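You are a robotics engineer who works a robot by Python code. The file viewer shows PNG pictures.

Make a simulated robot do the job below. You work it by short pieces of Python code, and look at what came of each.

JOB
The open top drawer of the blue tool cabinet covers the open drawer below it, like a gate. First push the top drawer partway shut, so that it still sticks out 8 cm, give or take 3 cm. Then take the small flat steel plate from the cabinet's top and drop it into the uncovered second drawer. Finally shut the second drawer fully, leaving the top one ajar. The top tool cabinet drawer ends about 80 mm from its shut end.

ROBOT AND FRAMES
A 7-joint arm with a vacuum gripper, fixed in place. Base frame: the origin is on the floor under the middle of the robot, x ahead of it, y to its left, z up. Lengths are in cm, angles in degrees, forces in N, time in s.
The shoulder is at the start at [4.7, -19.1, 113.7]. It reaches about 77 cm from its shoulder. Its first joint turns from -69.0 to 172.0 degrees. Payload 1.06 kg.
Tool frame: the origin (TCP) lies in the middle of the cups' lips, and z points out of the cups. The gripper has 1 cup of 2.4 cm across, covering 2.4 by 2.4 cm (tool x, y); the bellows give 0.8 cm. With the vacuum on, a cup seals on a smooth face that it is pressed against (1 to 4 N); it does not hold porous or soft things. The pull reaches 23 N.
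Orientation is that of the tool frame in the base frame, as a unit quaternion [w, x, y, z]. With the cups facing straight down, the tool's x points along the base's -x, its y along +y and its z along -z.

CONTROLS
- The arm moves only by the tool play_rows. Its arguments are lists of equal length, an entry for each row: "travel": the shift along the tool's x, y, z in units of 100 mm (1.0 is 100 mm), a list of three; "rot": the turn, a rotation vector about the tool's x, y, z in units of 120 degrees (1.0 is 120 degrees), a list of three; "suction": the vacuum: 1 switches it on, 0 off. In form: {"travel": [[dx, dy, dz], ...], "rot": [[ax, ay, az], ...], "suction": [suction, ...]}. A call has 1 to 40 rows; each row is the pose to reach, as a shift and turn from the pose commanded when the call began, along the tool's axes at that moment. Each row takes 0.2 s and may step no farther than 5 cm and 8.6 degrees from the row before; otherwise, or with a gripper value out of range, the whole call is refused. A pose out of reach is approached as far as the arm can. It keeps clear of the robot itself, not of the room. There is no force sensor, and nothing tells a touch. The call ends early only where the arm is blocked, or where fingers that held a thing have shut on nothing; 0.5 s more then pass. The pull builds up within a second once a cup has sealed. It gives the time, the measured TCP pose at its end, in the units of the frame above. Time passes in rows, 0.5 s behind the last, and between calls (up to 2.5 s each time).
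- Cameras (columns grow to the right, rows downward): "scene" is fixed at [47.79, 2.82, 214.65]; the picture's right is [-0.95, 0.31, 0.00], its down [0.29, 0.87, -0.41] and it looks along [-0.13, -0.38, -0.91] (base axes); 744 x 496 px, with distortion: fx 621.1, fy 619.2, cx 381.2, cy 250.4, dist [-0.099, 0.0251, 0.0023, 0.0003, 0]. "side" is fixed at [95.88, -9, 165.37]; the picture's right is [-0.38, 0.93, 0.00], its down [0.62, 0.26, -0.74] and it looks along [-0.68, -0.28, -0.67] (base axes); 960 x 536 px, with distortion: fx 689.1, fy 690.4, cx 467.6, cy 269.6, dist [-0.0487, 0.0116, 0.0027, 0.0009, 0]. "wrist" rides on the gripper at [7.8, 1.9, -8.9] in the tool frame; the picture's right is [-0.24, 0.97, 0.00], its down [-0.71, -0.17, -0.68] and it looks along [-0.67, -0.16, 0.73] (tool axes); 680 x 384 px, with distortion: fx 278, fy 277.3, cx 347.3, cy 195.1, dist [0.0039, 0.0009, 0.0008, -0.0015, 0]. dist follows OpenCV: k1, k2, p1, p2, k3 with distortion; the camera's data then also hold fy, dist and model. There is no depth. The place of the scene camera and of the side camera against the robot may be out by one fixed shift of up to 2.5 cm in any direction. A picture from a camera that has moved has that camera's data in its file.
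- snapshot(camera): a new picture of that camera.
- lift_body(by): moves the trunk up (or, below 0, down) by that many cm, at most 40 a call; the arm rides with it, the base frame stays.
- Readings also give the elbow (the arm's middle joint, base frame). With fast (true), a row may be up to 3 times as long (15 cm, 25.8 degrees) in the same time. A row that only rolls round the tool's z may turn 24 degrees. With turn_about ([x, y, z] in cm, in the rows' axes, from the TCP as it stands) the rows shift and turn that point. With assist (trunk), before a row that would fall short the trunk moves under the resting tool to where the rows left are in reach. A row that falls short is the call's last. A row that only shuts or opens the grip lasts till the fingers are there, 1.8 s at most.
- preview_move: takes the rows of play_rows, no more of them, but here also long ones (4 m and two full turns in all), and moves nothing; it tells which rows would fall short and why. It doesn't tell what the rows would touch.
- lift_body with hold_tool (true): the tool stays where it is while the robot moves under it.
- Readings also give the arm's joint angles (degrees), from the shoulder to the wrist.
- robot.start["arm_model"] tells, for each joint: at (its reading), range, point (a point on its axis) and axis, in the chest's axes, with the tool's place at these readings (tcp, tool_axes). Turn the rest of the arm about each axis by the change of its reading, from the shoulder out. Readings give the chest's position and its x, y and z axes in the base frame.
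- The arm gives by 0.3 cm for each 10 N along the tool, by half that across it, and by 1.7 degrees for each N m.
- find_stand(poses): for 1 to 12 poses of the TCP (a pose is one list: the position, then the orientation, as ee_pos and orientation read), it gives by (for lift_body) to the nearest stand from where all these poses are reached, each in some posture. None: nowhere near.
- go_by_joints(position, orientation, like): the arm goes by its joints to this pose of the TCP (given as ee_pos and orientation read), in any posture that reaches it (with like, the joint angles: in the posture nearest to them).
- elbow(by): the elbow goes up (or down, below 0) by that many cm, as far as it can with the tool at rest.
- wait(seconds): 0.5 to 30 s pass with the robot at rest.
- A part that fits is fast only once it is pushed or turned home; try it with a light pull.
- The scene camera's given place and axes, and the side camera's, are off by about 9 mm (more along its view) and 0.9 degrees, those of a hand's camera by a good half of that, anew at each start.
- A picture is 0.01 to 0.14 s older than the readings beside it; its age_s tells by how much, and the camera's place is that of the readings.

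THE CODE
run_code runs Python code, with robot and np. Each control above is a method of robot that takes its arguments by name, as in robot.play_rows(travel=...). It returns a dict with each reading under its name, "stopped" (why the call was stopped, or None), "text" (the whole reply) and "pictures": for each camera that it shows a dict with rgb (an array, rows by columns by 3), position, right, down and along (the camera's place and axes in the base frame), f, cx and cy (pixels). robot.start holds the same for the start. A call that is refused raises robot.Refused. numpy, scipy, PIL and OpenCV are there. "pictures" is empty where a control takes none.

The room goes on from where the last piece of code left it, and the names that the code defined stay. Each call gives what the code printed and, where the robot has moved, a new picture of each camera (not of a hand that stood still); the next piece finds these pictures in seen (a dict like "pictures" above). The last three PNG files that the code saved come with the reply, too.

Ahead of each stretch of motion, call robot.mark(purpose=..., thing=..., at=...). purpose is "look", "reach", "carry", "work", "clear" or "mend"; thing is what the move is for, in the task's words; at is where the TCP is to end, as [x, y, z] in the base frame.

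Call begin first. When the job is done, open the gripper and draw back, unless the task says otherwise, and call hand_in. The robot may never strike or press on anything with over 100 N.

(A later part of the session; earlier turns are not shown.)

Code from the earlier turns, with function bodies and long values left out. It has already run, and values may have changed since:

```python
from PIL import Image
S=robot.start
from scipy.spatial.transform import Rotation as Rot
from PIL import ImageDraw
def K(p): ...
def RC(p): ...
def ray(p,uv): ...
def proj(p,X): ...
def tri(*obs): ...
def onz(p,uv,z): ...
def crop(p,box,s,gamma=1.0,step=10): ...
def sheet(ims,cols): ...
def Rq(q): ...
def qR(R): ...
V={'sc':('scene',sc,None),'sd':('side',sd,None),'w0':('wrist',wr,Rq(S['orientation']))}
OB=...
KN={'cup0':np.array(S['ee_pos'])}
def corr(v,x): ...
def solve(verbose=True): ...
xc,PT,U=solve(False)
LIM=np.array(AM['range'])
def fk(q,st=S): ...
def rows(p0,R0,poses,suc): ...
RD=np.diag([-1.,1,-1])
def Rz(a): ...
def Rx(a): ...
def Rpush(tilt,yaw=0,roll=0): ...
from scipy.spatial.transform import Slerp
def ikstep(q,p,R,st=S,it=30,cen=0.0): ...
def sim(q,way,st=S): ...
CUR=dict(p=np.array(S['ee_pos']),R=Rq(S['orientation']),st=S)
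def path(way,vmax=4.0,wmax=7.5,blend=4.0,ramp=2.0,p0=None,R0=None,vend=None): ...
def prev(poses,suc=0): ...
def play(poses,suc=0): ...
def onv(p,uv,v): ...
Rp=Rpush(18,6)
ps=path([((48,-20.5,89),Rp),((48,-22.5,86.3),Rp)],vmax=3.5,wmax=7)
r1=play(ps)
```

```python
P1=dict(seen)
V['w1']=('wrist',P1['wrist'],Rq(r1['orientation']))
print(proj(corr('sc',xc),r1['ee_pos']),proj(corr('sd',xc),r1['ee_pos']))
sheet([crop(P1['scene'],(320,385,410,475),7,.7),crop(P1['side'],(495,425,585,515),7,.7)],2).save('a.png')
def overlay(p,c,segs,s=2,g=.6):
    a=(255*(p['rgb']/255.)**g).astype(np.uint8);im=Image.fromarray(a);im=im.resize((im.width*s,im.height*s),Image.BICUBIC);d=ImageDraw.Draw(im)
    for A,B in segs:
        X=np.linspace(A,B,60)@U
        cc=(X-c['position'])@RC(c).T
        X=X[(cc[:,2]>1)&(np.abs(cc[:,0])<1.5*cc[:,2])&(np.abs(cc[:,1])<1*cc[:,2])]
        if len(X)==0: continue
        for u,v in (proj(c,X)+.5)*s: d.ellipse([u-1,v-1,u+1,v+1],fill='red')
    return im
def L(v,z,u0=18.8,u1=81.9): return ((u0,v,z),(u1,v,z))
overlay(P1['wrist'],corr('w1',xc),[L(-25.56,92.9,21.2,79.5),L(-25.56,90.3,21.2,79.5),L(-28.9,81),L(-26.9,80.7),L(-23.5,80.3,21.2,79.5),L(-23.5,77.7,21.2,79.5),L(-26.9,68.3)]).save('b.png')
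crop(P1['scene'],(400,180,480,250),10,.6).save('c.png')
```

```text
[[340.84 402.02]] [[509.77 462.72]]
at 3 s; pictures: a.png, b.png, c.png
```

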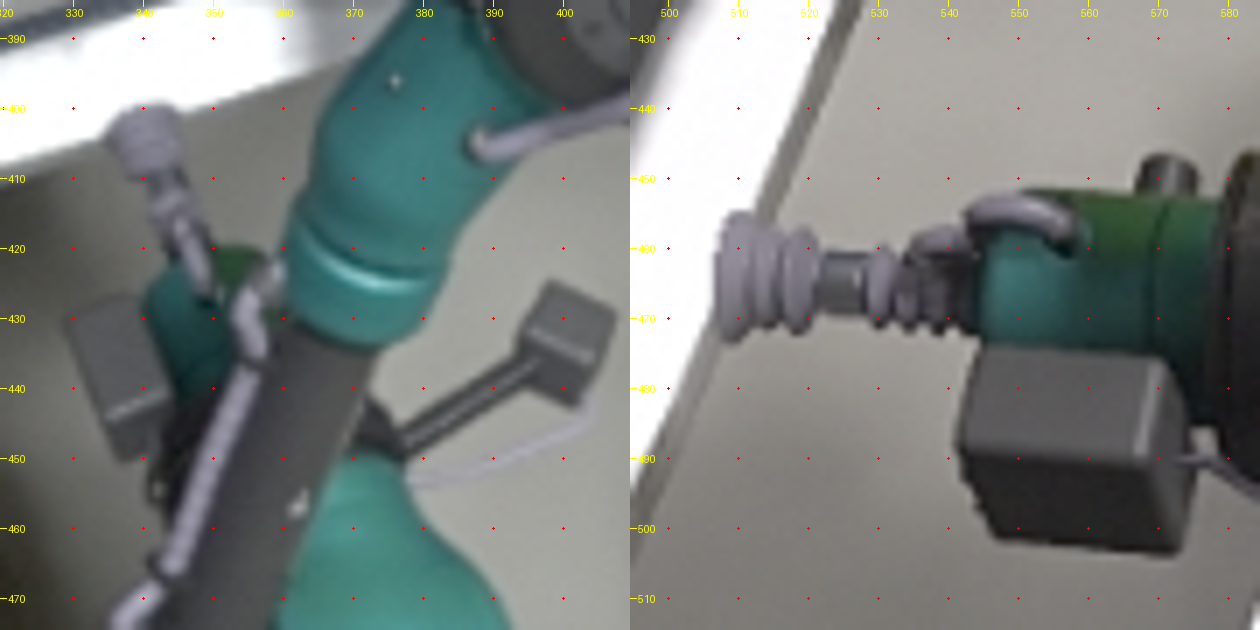

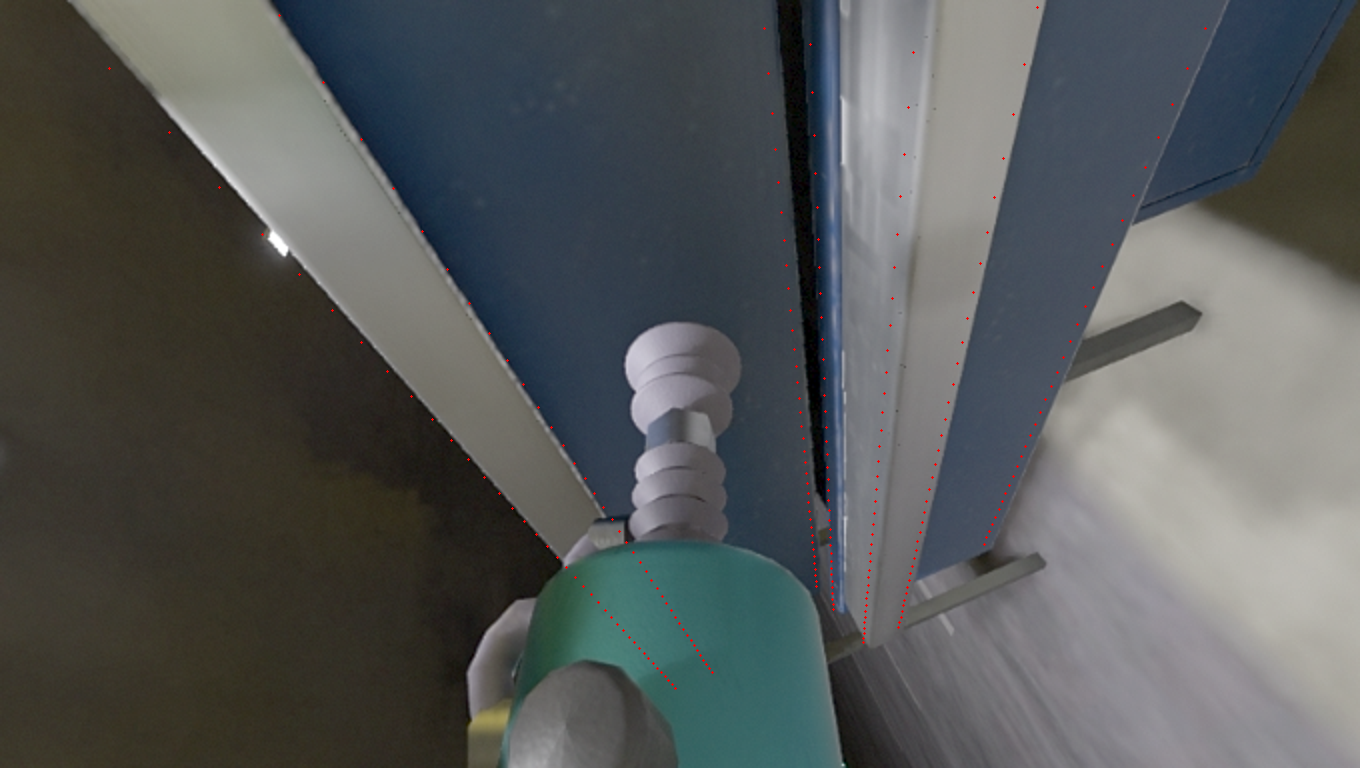

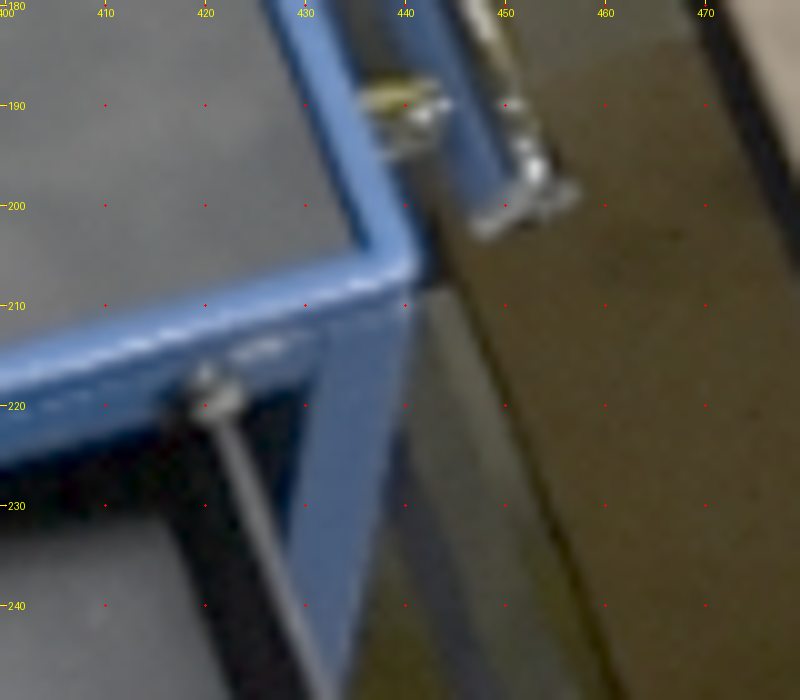

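```python
OB['cup1']={'sc':(339.6,402.2),'sd':(509.4,464.1)};KN['cup1']=np.array(r1['ee_pos'])
OB['cFN']['sc']=(442.2,206.8)
xc,PT,U=solve(False); print(xc[:22])
for n in ['pl1','pl3','cFN','d1fN','h1fN','d2fN','h2fN','spot']: print(n,PT[n],U@PT[n])
ps=path([((48,-28,85.3),Rp,1.5),((48,-30,85.3),Rp,0.8),((47.9,-44,85.3),Rp,1.3),((47.9,-45.9,85.3),Rp,0.6)],ramp=2)
print(len(ps),prev(ps))
robot.mark(purpose='work',thing='top drawer of the tool cabinet',at=[47.9,-45.9,85.3])
r2=play(ps)
```

```text
[-0.15 -0.51 -0.21 -0.02  0.29  0.82  0.02  0.16  0.06  0.17  0.1  -0.42 -0.21  0.32 -0.39  0.08  0.28  0.13 -0.3  -0.75 -0.32 -0.39]
pl1 [ 28.29 -71.94  96.7 ] [ 28.78 -71.74  96.7 ]
pl3 [ 30.83 -61.66  96.71] [ 31.25 -61.44  96.71]
cFN [ 15.76 -54.01  97.16] [ 16.13 -53.9   97.16]
d1fN [ 18.49 -29.02  93.25] [ 18.69 -28.89  93.25]
h1fN [ 20.86 -25.7   92.86] [ 21.04 -25.55  92.86]
d2fN [ 18.51 -27.02  80.72] [ 18.7  -26.89  80.72]
h2fN [ 20.88 -23.65  80.29] [ 21.04 -23.51  80.29]
spot [ 43.1  -46.71  82.04] [ 43.41 -46.41  82.04]
23 every row is in reach
time_s: 8.2
ee_pos: [48.04, -45.73, 85.33]
orientation: [0.029, -0.044, 0.808, -0.587]
joint angles: [112.6, 38.9, -133.7, 71.8, -136.0, 93.2, -136.4]
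elbow: [29.6, -36.2, 111.97]
joints allow a turn about the tool's z of: [320.0, -40.0]
trunk travel left (down, up): [-42.6, 6.6]
chest position: [2.86, 0.08, 114.48]
chest axes: [[0.9314, -0.0001, -0.3641], [0.0, 1.0, -0.0004], [0.3641, 0.0004, 0.9314]]
stopped None aim [ 47.9 -45.9  85.3] rot err [-0.01  0.27  0.03]
at 8 s; pictures: scene, wrist, side
```

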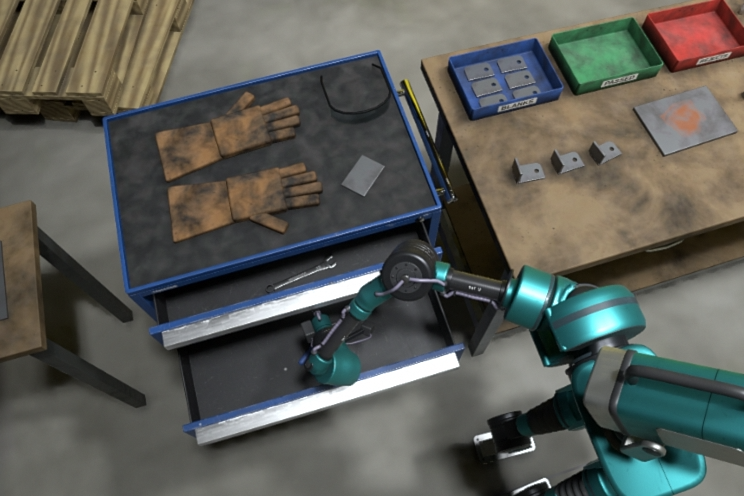

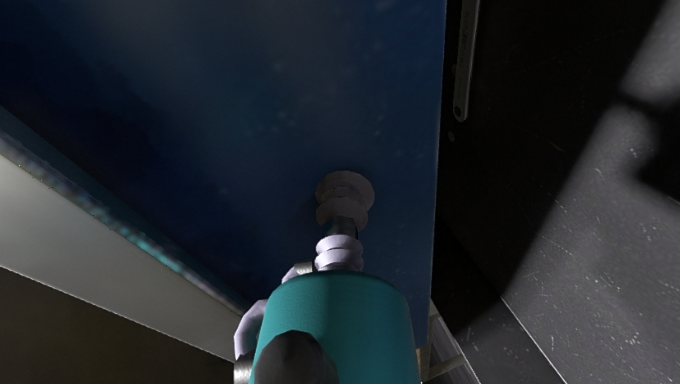

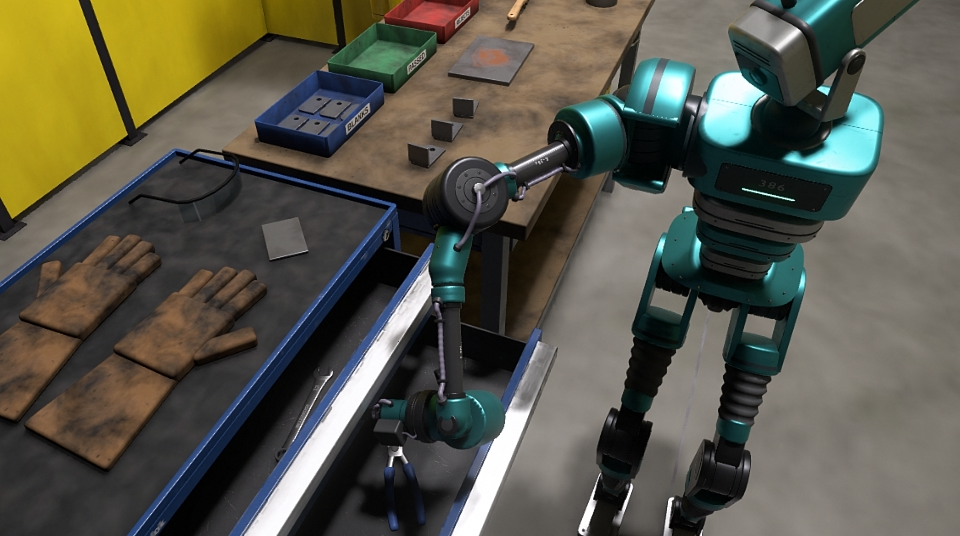

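```python
P2=dict(seen)
crop(P2['scene'],(120,280,240,400),8,.7).save('a.png')
crop(P2['side'],(220,300,520,536),4,.6,20).save('b.png')
crop(P2['scene'],(250,230,480,410),5,.6,20).save('c.png')
```

```text
at 8 s; pictures: a.png, b.png, c.png
```

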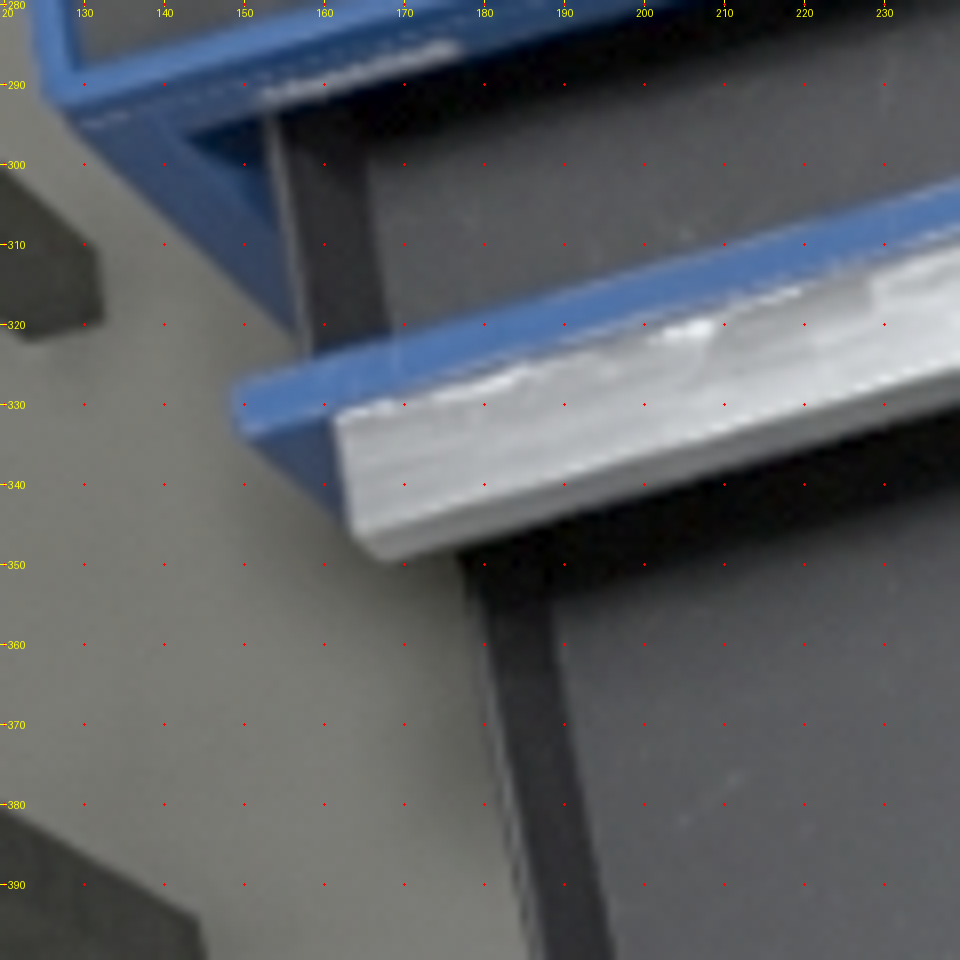

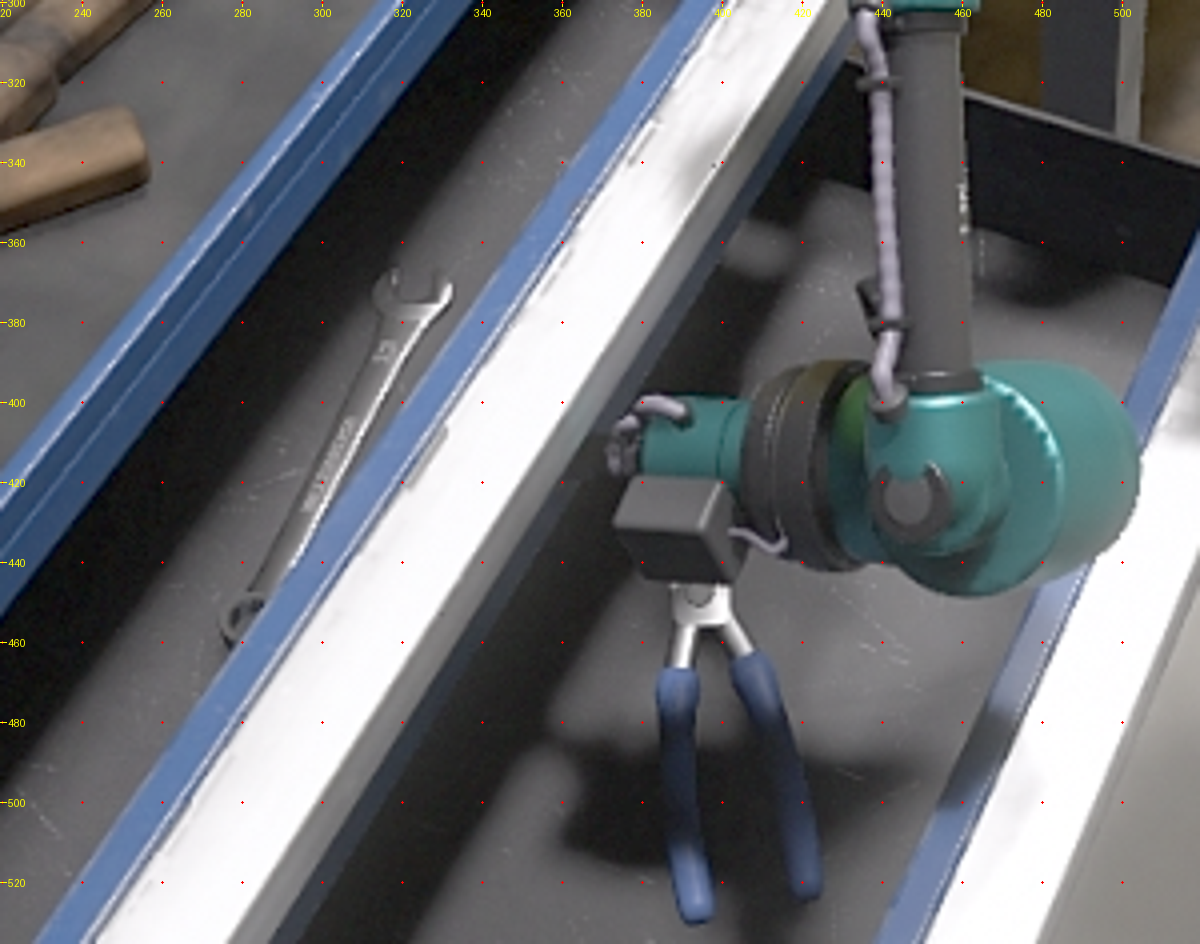

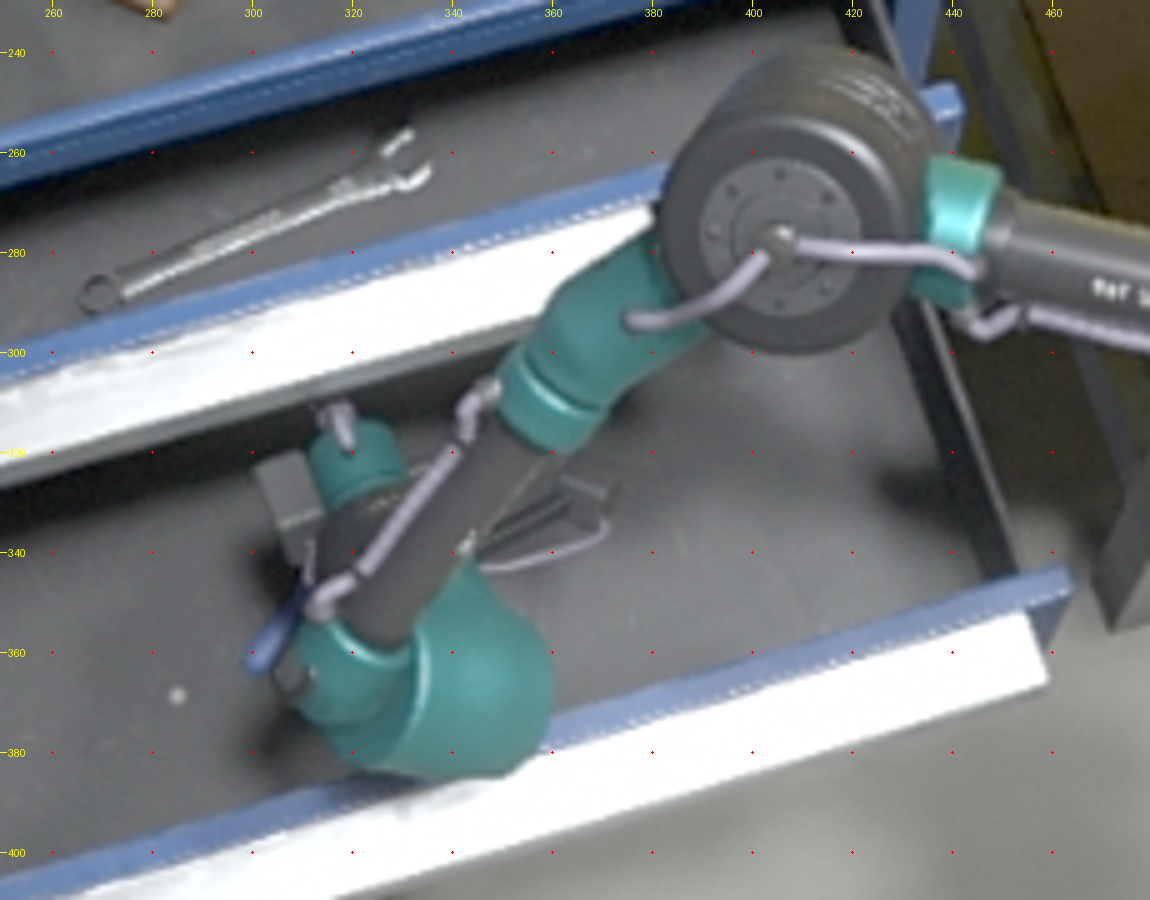

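```python
C=corr('sc',xc);D=corr('sd',xc)
print('front',U@onz(C,(149.3,334),93.25),'back',U@onz(C,(148,327.7),93.25),'handle',U@onz(C,(163.8,346.5),92.86),'near',U@onz(C,(442.3,251.5),93.25))
print('ring',U@onz(C,(269.3,288.3),PT['ring'][2]),U@PT['ring'])
print('floor2',tri((C,(299.5,363)),(D,(421.5,522))), onz(D,(393,528),70),onz(D,(394,448),70))
PC=np.mean([PT['pl%d'%i] for i in (1,2,3,4)],0);print('plate',PC)
for yaw in (-55,-70,-90):
    Rg=Rz(yaw)@RD
    sl=Slerp([0,1],Rot.from_matrix([Rp,Rg]))
    w=[((47.5,-38,87.5),Rp,2.5),((45,-37.5,96),sl(.2).as_matrix()),((39,-48,105),sl(.6).as_matrix()),((PC[0]+1,PC[1]+2,104.5),Rg),((PC[0],PC[1],101.5),Rg,2)]
    q=sim(r2['joint angles'],[a[:2] for a in w])
    ps=path(w,vmax=3.5,wmax=7.5);print(len(ps),prev(ps))
```

```text
front [ 81.64 -45.33  93.25] back [ 81.69 -46.74  93.25] handle [ 79.27 -42.01  92.86] near [ 18.64 -45.4   93.25]
ring [ 56.54 -52.2   82.88] [ 56.57 -35.8   82.88]
floor2 (array([ 54.33, -34.27,  75.54]), [1.58, 1.58]) [ 54.44 -37.53  70.  ] [ 42.22 -43.39  70.  ]
plate [ 29.57 -66.8   96.7 ]
[ 47.5 -38.   87.5] q [ 115.   33. -131.   79. -132.  104. -133.] e 0.000 elb [ 31. -34. 113.] wr [ 46. -21.  93.]
[ 45.  -37.5  96. ] q [ 128.   45. -124.   90. -120.  109. -131.] e 0.000 elb [ 27. -39. 119.] wr [ 45. -22. 106.]
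[ 39. -48. 105.] q [ 147.   74. -116.   87. -109.  110. -142.] e 0.000 elb [ 14. -47. 119.] wr [ 41. -39. 121.]
[ 30.57 -64.8  104.5 ] q [ 153.   87. -111.   47. -103.  106. -167.] e 0.000 elb [  8. -49. 116.] wr [ 31. -65. 123.]
[ 29.57 -66.8  101.5 ] q [ 149.   88. -114.   43. -100.  101. -171.] e 0.000 elb [  8. -49. 115.] wr [ 30. -67. 120.]
20 every row is in reach
[ 47.5 -38.   87.5] q [ 115.   33. -131.   79. -132.  104. -133.] e 0.000 elb [ 31. -34. 113.] wr [ 46. -21.  93.]
[ 45.  -37.5  96. ] q [ 127.   44. -123.   88. -120.  110. -129.] e 0.000 elb [ 28. -38. 119.] wr [ 46. -22. 105.]
[ 39. -48. 105.] q [ 145.   72. -115.   85. -109.  112. -133.] e 0.000 elb [ 15. -47. 119.] wr [ 42. -39. 121.]
[ 30.57 -64.8  104.5 ] q [ 151.   87. -109.   47. -103.  106. -152.] e 0.000 elb [  8. -49. 116.] wr [ 31. -65. 123.]
[ 29.57 -66.8  101.5 ] q [ 148.   88. -112.   43. -100.  101. -156.] e 0.000 elb [  8. -49. 115.] wr [ 30. -67. 120.]
21 every row is in reach
[ 47.5 -38.   87.5] q [ 115.   33. -131.   79. -132.  104. -133.] e 0.000 elb [ 31. -34. 113.] wr [ 46. -21.  93.]
[ 45.  -37.5  96. ] q [ 126.   43. -123.   86. -120.  112. -125.] e 0.000 elb [ 28. -38. 118.] wr [ 47. -22. 105.]
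[ 39. -48. 105.] q [ 142.   70. -113.   82. -109.  114. -121.] e 0.000 elb [ 16. -47. 119.] wr [ 43. -39. 121.]
[ 30.57 -64.8  104.5 ] q [ 149.   87. -107.   47. -103.  106. -132.] e 0.000 elb [  8. -49. 116.] wr [ 31. -65. 123.]
[ 29.57 -66.8  101.5 ] q [ 146.   88. -110.   43. -100.  101. -136.] e 0.000 elb [  8. -49. 115.] wr [ 30. -67. 120.]
23 every row is in reach
at 8 s; pictures: scene, wrist, side
```

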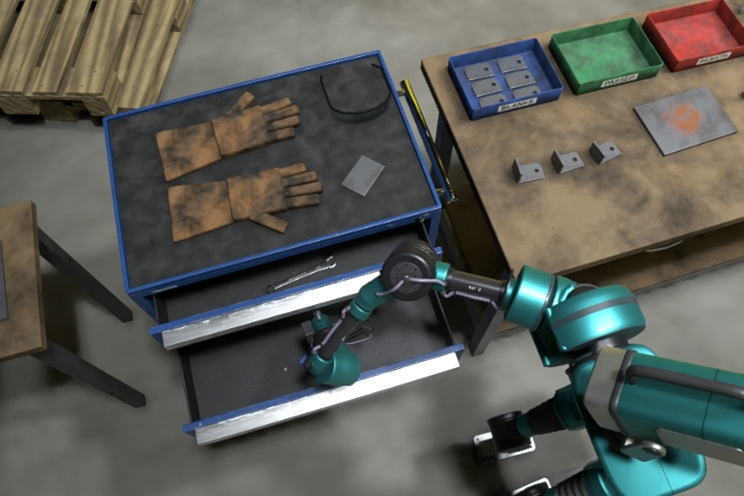

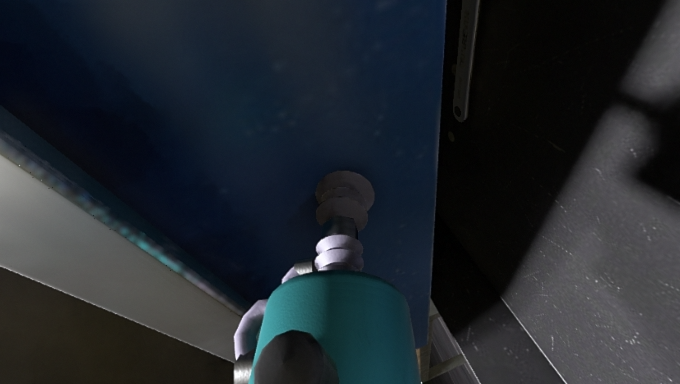

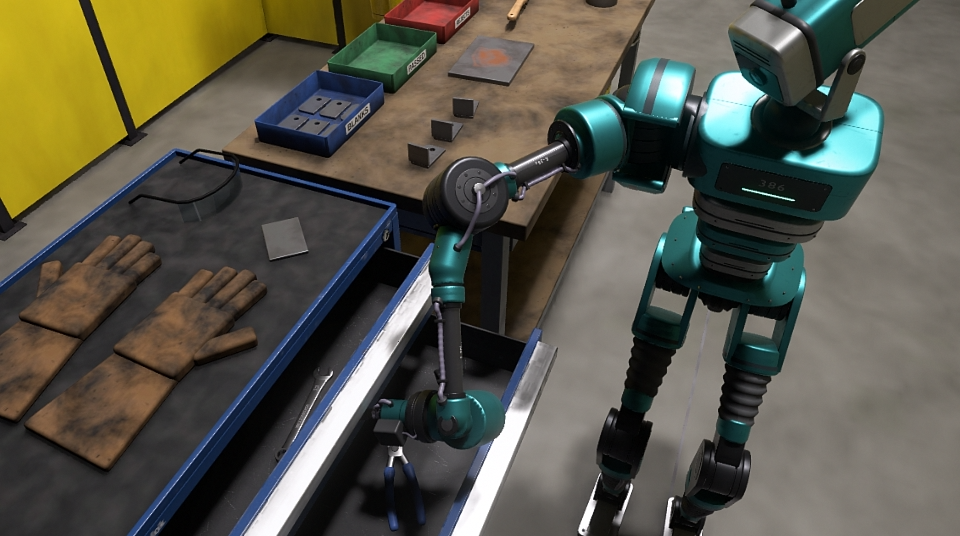

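```python
Rg=Rz(-68)@RD
sl=Slerp([0,1],Rot.from_matrix([Rp,Rg]))
w=[((47.5,-38,87.3),Rp,2.5),((45,-37.5,96),sl(.2).as_matrix()),((39,-48,104),sl(.6).as_matrix()),((PC[0]+1,PC[1]+2,104),Rg),((PC[0],PC[1],101),Rg,2)]
ps=path(w,vmax=3.5,wmax=7.5);print(len(ps),prev(ps))
robot.mark(purpose='reach',thing='small flat steel plate',at=[float(PC[0]),float(PC[1]),101])
r3=play(ps)
```

```text
21 every row is in reach
time_s: 12.7
ee_pos: [29.57, -66.65, 101.19]
orientation: [0.001, 0.56, 0.828, -0.002]
joint angles: [142.5, 88.4, -106.5, 43.8, -100.3, 100.6, -157.6]
elbow: [8.37, -49.02, 115.15]
joints allow a turn about the tool's z of: [330.0, -10.0]
trunk travel left (down, up): [-42.6, 6.6]
chest position: [2.83, 0.04, 114.48]
chest axes: [[0.9314, 0.0, -0.3639], [0.0, 1.0, 0.0], [0.3639, 0.0, 0.9314]]
stopped None aim [ 29.57 -66.8  101.  ] rot err [-0.25  0.03 -0.14]
at 13 s; pictures: scene, wrist, side
```

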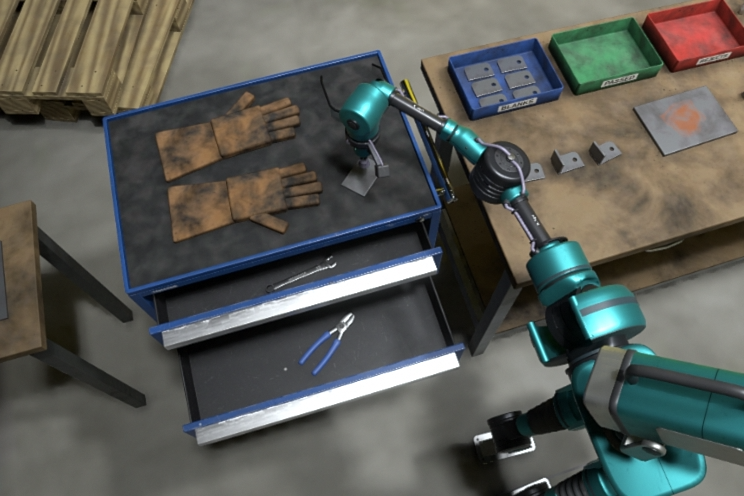

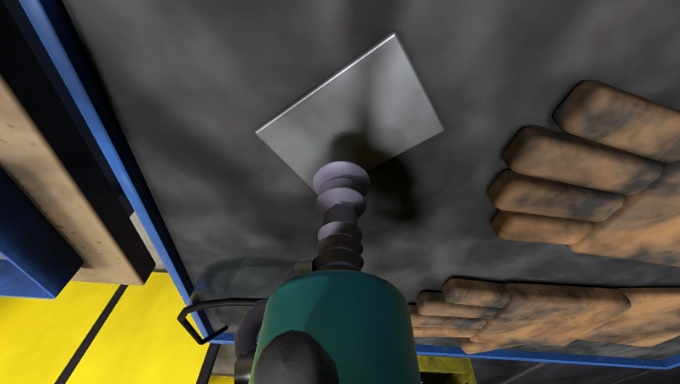

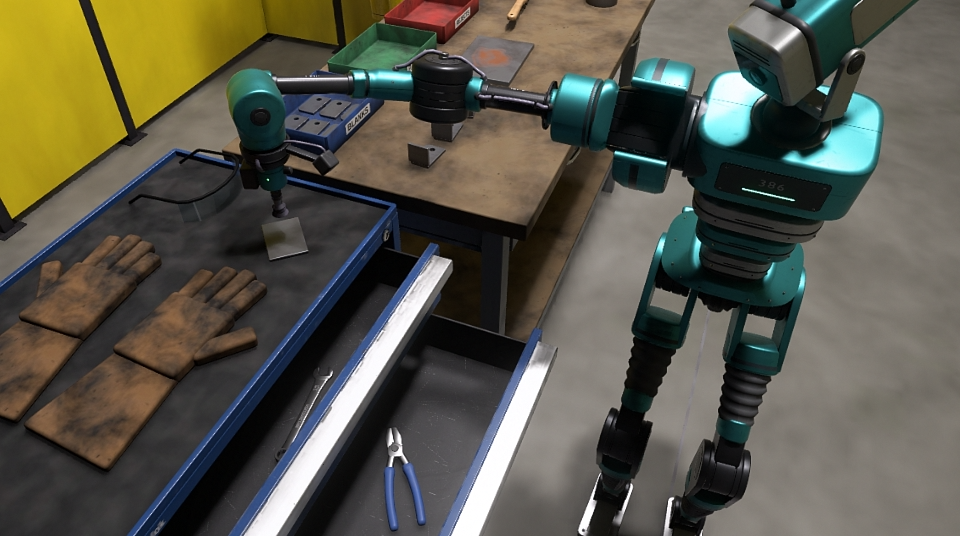

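```python
P3=dict(seen);V['w3']=('wrist',P3['wrist'],Rq(r3['orientation']))
print(proj(corr('w3',xc),[PT['pl%d'%i] for i in (1,2,3,4)]+[PT['cBN']]),proj(D,r3['ee_pos']))
w=P3['wrist']
sheet([crop(w,(235,110,285,160),8,.7),crop(w,(370,15,420,65),8,.7),crop(w,(415,105,465,155),8,.7),crop(P3['side'],(255,190,305,240),8,.6),crop(w,(180,315,230,365),8,.6)],3).save('a.png')
crop(P3['scene'],(280,270,470,400),7,.6).save('b.png')
crop(P3['side'],(360,300,560,536),5,.6).save('c.png')
```

```text
[[312.23 193.89]
 [244.9  130.94]
 [383.91  29.72]
 [437.41 128.58]
 [200.16 340.94]] [[279.48 214.35]]
at 13 s; pictures: a.png, b.png, c.png
```

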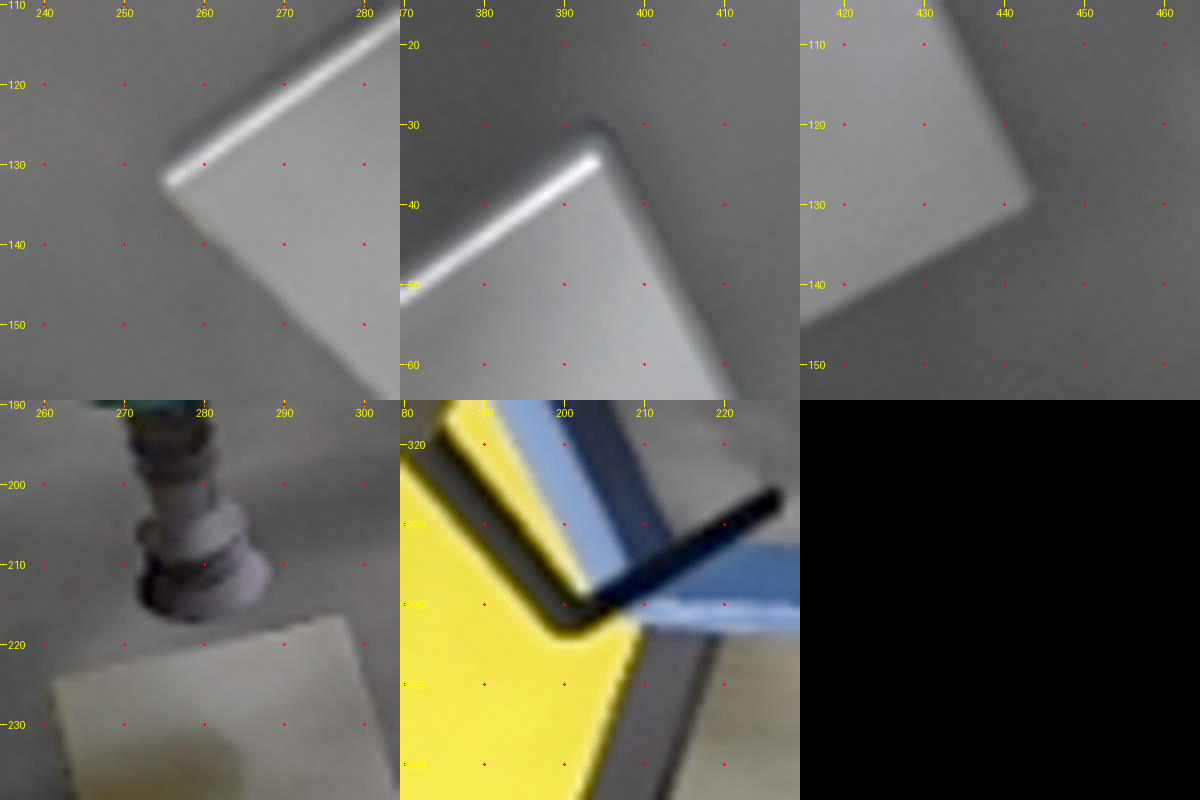

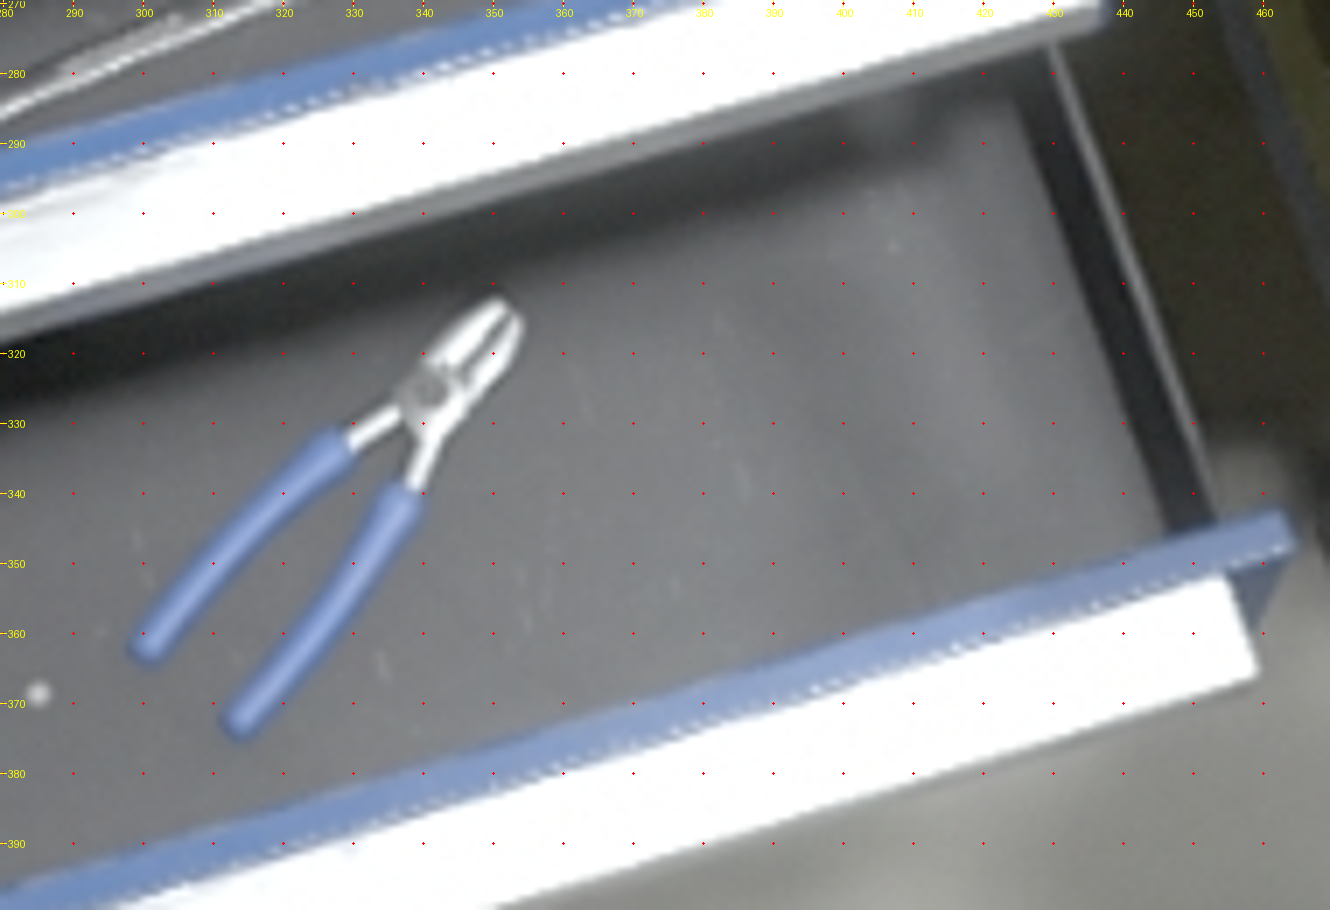

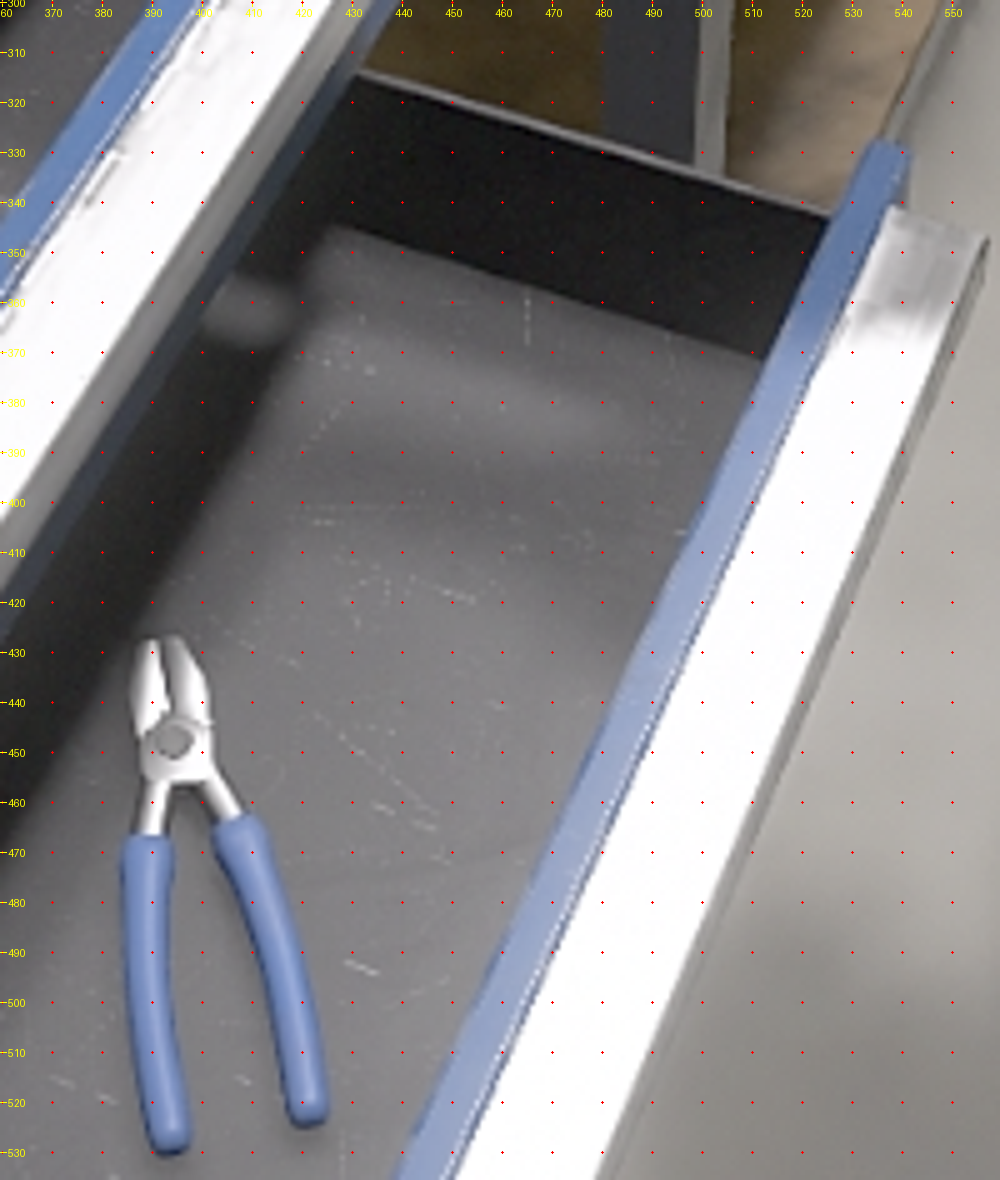

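```python
OB['pl2']['w3']=(254.5,132.5);OB['pl3']['w3']=(394.5,33.7);OB['pl4']['w3']=(443.7,129.8)
OB['cup3']={'sd':(280,212)};KN['cup3']=np.array(r3['ee_pos'])
OB['piv']={'sc':(340.7,325.5),'sd':(394.2,447.6)}
OB['ptip']={'sc':(352.7,313.5),'sd':(392,427)}
OB['scr']={'sc':(334.1,364.6),'sd':(431.8,493)}
OB['ph1']={'sc':(300.3,362.5),'sd':(393.6,527)}
xc,PT,U=solve()
PC=np.mean([PT['pl%d'%i] for i in (1,2,3,4)],0);print('plate',PC)
C=corr('sc',xc);D=corr('sd',xc)
print('wall',onz(C,(440,327),PT['scr'][2]),onz(D,(470,358),PT['scr'][2]))
for z in (76,77,78,79): print(z,onz(C,(440,304.5),z),onz(D,(480,329),z))
print('front',onz(C,(149.3,334),PT['d1fN'][2]),'handle',onz(C,(163.8,346.5),PT['h1fN'][2]),'near',onz(C,(442.3,251.5),PT['d1fN'][2]))
```

```text
cost 19.52930166424023 100
[-0.02 -0.75 -0.44 -0.04  0.3   1.24 -0.24  0.43  0.18  0.09 -0.11  0.05 -0.07  0.21 -0.46 -0.03  0.29 -0.31 -0.6  -0.54 -0.54  0.02]
[0.61 0.65 0.6  0.21 0.2  0.15 0.6  0.61 0.57 0.14 0.26 0.16 0.14 0.12 0.18 0.14 0.2  0.15 0.6  0.63 0.58 0.15]
pl1 [ 28.73 -71.88  96.67] cab [ 28.7  -71.89  96.67] sig [0.15 0.18 0.17] [('sc', [-0.1, 0.2]), ('sd', [-0.0, -0.2])]
pl2 [ 24.73 -67.65  96.67] cab [ 24.71 -67.66  96.67] sig [0.12 0.14 0.17] [('sc', [-0.1, -0.2]), ('sd', [-0.0, 0.1]), ('w3', [-0.0, -0.1])]
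pl3 [ 31.23 -61.63  96.69] cab [ 31.21 -61.65  96.69] sig [0.1  0.12 0.17] [('sc', [-0.1, -0.1]), ('sd', [-0.3, 0.2]), ('w3', [-0.1, -0.1])]
pl4 [ 35.23 -65.87  96.66] cab [ 35.2  -65.89  96.66] sig [0.11 0.13 0.16] [('sc', [-0.0, 0.0]), ('sd', [0.0, -0.2]), ('w3', [0.0, 0.0])]
cBN [ 16.16 -99.67  97.09] cab [ 16.12 -99.68  97.09] sig [0.25 0.34 0.28] [('sc', [0.1, -0.1]), ('sd', [0.1, -0.3])]
cFN [ 16.12 -54.11  97.1 ] cab [ 16.1  -54.12  97.1 ] sig [0.21 0.18 0.27] [('sd', [0.0, 0.1]), ('sc', [-0.4, -0.5])]
cFF [ 83.8  -54.13  97.11] cab [ 83.78 -54.16  97.11] sig [0.18 0.23 0.27] [('sc', [0.1, 0.1]), ('w0', [0.4, 0.1])]
cBF [ 83.83 -99.65  97.12] cab [ 83.8  -99.68  97.12] sig [0.22 0.37 0.28] [('sc', [-0.1, 0.1]), ('w0', [-0.2, -0.4])]
d1bN [ 18.63 -30.63  93.11] cab [ 18.62 -30.63  93.11] sig [0.16 0.12 0.25] [('sc', [-0.1, 0.1]), ('sd', [0.2, -0.3])]
d1fN [ 18.62 -29.2   93.13] cab [ 18.61 -29.2   93.13] sig [0.16 0.12 0.25] [('sc', [0.0, 0.7]), ('sd', [-0.0, -0.0])]
d1bF [ 81.43 -30.59  93.12] cab [ 81.41 -30.61  93.12] sig [0.17 0.17 0.26] [('sc', [0.0, -0.2])]
d1fF [ 81.43 -29.16  93.12] cab [ 81.42 -29.19  93.12] sig [0.17 0.16 0.26] [('sc', [0.2, 0.1])]
h1bN [ 20.95 -29.14  92.76] cab [ 20.94 -29.15  92.76] sig [0.15 0.12 0.24] [('sc', [0.3, 0.0]), ('sd', [-0.8, 0.1])]
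h1fN [ 20.95 -25.87  92.75] cab [ 20.94 -25.88  92.75] sig [0.15 0.12 0.24] [('sc', [-0.0, -0.3]), ('sd', [0.3, 0.0])]
h1bF [ 79.06 -29.15  92.75] cab [ 79.05 -29.17  92.75] sig [0.16 0.16 0.25] [('sc', [0.2, -0.1])]
h1fF [ 79.05 -25.84  92.75] cab [ 79.04 -25.87  92.75] sig [0.16 0.16 0.25] [('sc', [-0.1, -0.0])]
d2fN [ 18.62 -27.23  80.59] cab [ 18.61 -27.23  80.59] sig [0.16 0.14 0.32] [('sc', [-0.1, 0.4]), ('sd', [0.2, -0.1])]
d2fF [ 81.41 -27.19  80.59] cab [ 81.4  -27.22  80.59] sig [0.18 0.17 0.33] [('sc', [-0.2, 0.4])]
h2bN [ 20.93 -27.17  80.18] cab [ 20.92 -27.18  80.18] sig [0.15 0.13 0.3 ] [('sc', [0.0, -0.3]), ('sd', [-0.4, 0.3])]
h2fN [ 20.95 -23.85  80.16] cab [ 20.94 -23.86  80.16] sig [0.15 0.13 0.3 ] [('sc', [0.0, -0.1]), ('sd', [0.0, -0.1])]
h2bF [ 79.06 -27.16  80.16] cab [ 79.05 -27.19  80.16] sig [0.17 0.17 0.31] [('sc', [-0.0, -0.4])]
h2fF [ 79.04 -23.84  80.16] cab [ 79.03 -23.86  80.16] sig [0.17 0.17 0.31] [('sc', [-0.2, 0.1])]
spot [ 43.26 -46.69  81.94] cab [ 43.24 -46.71  81.94] sig [0.11 0.14 0.23] [('sc', [0.2, -0.1]), ('sd', [-0.0, 0.1]), ('w0', [0.0, 0.1])]
akend [ 50.33 -48.71  82.19] cab [ 50.31 -48.72  82.19] sig [0.11 0.15 0.23] [('sc', [0.1, -0.2]), ('sd', [0.2, 0.3]), ('w0', [-0.3, 0.2])]
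akb [ 42.88 -53.72  82.29] cab [ 42.86 -53.73  82.29] sig [0.12 0.17 0.29] [('sc', [-0.1, 0.1]), ('sd', [-0.6, -1.2]), ('w0', [1.2, -0.4])]
ring [ 56.4  -36.06  82.89] cab [ 56.38 -36.08  82.89] sig [0.14 0.14 0.33] [('sc', [-0.1, -0.3]), ('sd', [0.1, 0.1])]
sp1 [ 40.79 -39.77  82.44] cab [ 40.78 -39.78  82.44] sig [0.1  0.12 0.22] [('sc', [0.0, 0.2]), ('sd', [0.1, 0.2]), ('w0', [-0.4, 0.1])]
sp2 [ 40.22 -38.17  82.45] cab [ 40.21 -38.19  82.45] sig [0.12 0.15 0.24] [('sd', [0.6, 0.6]), ('w0', [-1.0, 0.2])]
bench [  5.04 -99.66  89.93] cab [  5.   -99.66  89.93] sig [0.37 0.47 0.46] [('sc', [0.1, 0.1]), ('sd', [-0.1, -0.0])]
piv [ 42.96 -43.01  71.07] cab [ 42.94 -43.03  71.07] sig [0.18 0.2  0.44] [('sc', [0.0, 0.1]), ('sd', [-0.1, -0.0])]
ptip [ 39.36 -45.25  70.59] cab [ 39.35 -45.27  70.59] sig [0.19 0.21 0.45] [('sc', [0.0, 0.0]), ('sd', [-0.0, -0.0])]
scr [ 46.98 -34.72  69.36] cab [ 46.97 -34.74  69.36] sig [0.17 0.17 0.44] [('sc', [0.0, 0.1]), ('sd', [-0.1, -0.0])]
ph1 [ 54.47 -37.36  70.16] cab [ 54.45 -37.38  70.16] sig [0.16 0.18 0.45] [('sc', [-0.1, -0.2]), ('sd', [0.1, 0.0])]
plate [ 29.98 -66.76  96.67]
wall [ 20.07 -36.24  69.36] [ 20.07 -39.41  69.36]
76 [ 19.52 -39.69  76.  ] [ 18.52 -38.17  76.  ]
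77 [ 19.72 -39.39  77.  ] [ 19.38 -37.85  77.  ]
78 [ 19.92 -39.09  78.  ] [ 20.24 -37.52  78.  ]
79 [ 20.12 -38.79  79.  ] [ 21.1  -37.19  79.  ]
front [ 81.41 -45.58  93.13] handle [ 79.05 -42.26  92.75] near [ 18.58 -45.68  93.13]
at 13 s; pictures: none, as the robot has not moved
```

```python
g=np.array([PC[0],PC[1]-.1,96.1])
ps=path([(g+[0,0,1.6],Rg,1.5),(g,Rg,.6)],ramp=1.5)
print(len(ps))
robot.mark(purpose='reach',thing='small flat steel plate',at=g.tolist())
r4=play(ps,[0]*(len(ps)-3)+[1]*3)
```

```text
7
time_s: 14.5
ee_pos: [29.96, -66.86, 96.7]
orientation: [0.002, 0.56, 0.828, -0.001]
joint angles: [134.1, 88.8, -110.8, 43.9, -91.3, 91.7, -156.9]
elbow: [7.79, -49.23, 114.28]
joints allow a turn about the tool's z of: [330.0, -10.0]
trunk travel left (down, up): [-42.6, 6.6]
chest position: [2.83, 0.15, 114.5]
chest axes: [[0.9318, -0.0003, -0.363], [0.0, 1.0, -0.0007], [0.363, 0.0006, 0.9318]]
stopped None aim [ 29.98 -66.86  96.1 ] rot err [-0.22 -0.13 -0.14]
at 15 s; pictures: scene, wrist, side
```

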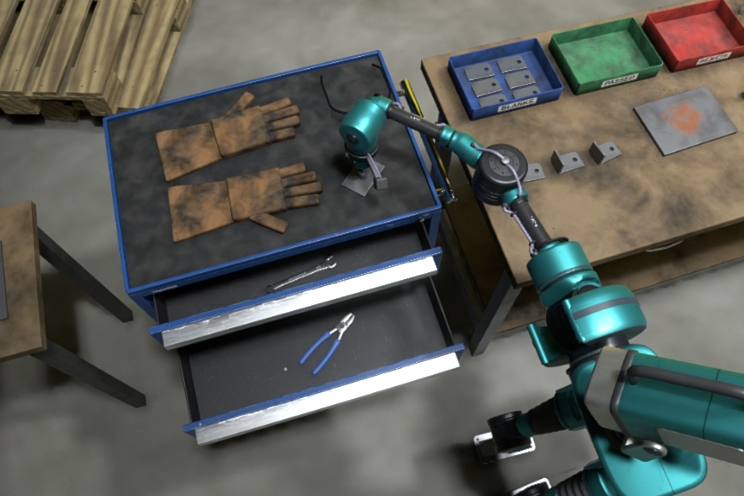

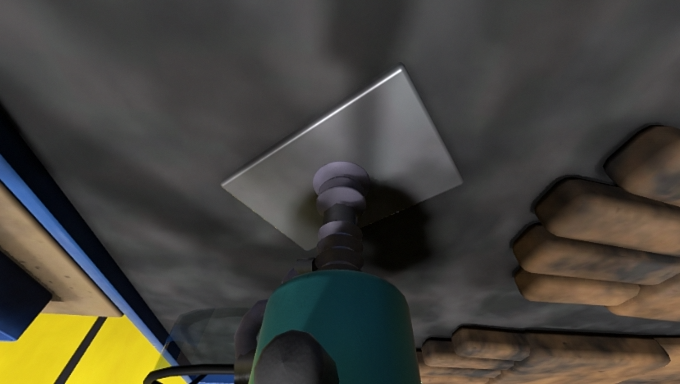

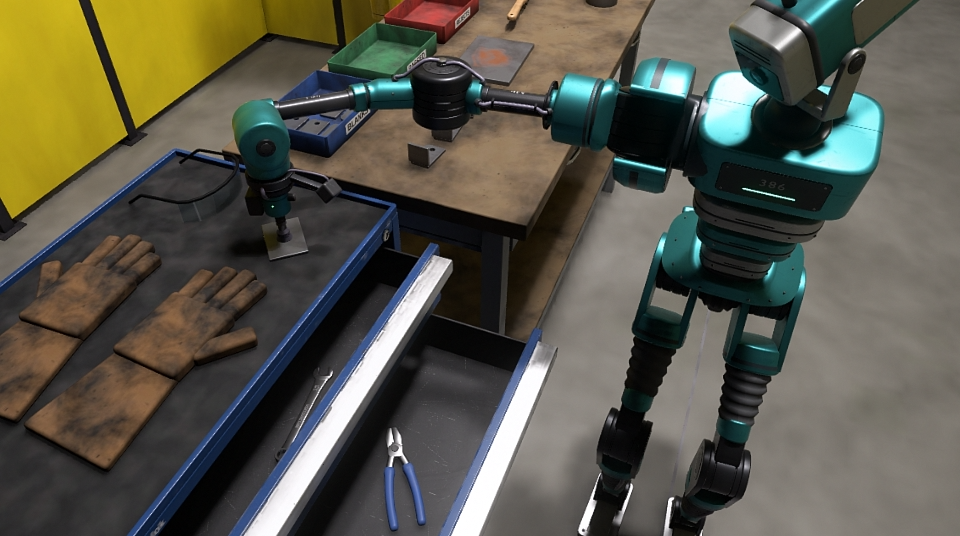

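```python
P4=dict(seen)
s=robot.snapshot(camera='wrist');print(s['text']);w4=s['pictures']['wrist'];print(w4['position'],P4['wrist']['position'],P3['wrist']['position'])
sheet([crop(P3['wrist'],(300,150,385,280),6,.6),crop(w4,(300,150,385,280),6,.6),crop(P2['wrist'],(300,150,385,280),6,.6)],3).save('a.png')
sheet([crop(w4,(200,160,250,210),8,.7),crop(w4,(375,45,425,95),8,.7),crop(w4,(440,160,490,210),8,.7),crop(P4['side'],(260,210,310,260),8,.6)],2).save('b.png')
V['w4']=('wrist',w4,Rq(r4['orientation']))
print(proj(corr('w4',xc),[PT['pl%d'%i] for i in (1,2,3,4)]))
```

```text
taken
[ 28.74 -58.82 105.46] [ 28.74 -58.82 105.46] [ 28.51 -58.81 110.09]
[[309.02 250.07]
 [223.59 185.98]
 [405.27  69.49]
 [465.62 182.84]]
at 15 s; pictures: a.png, b.png
```

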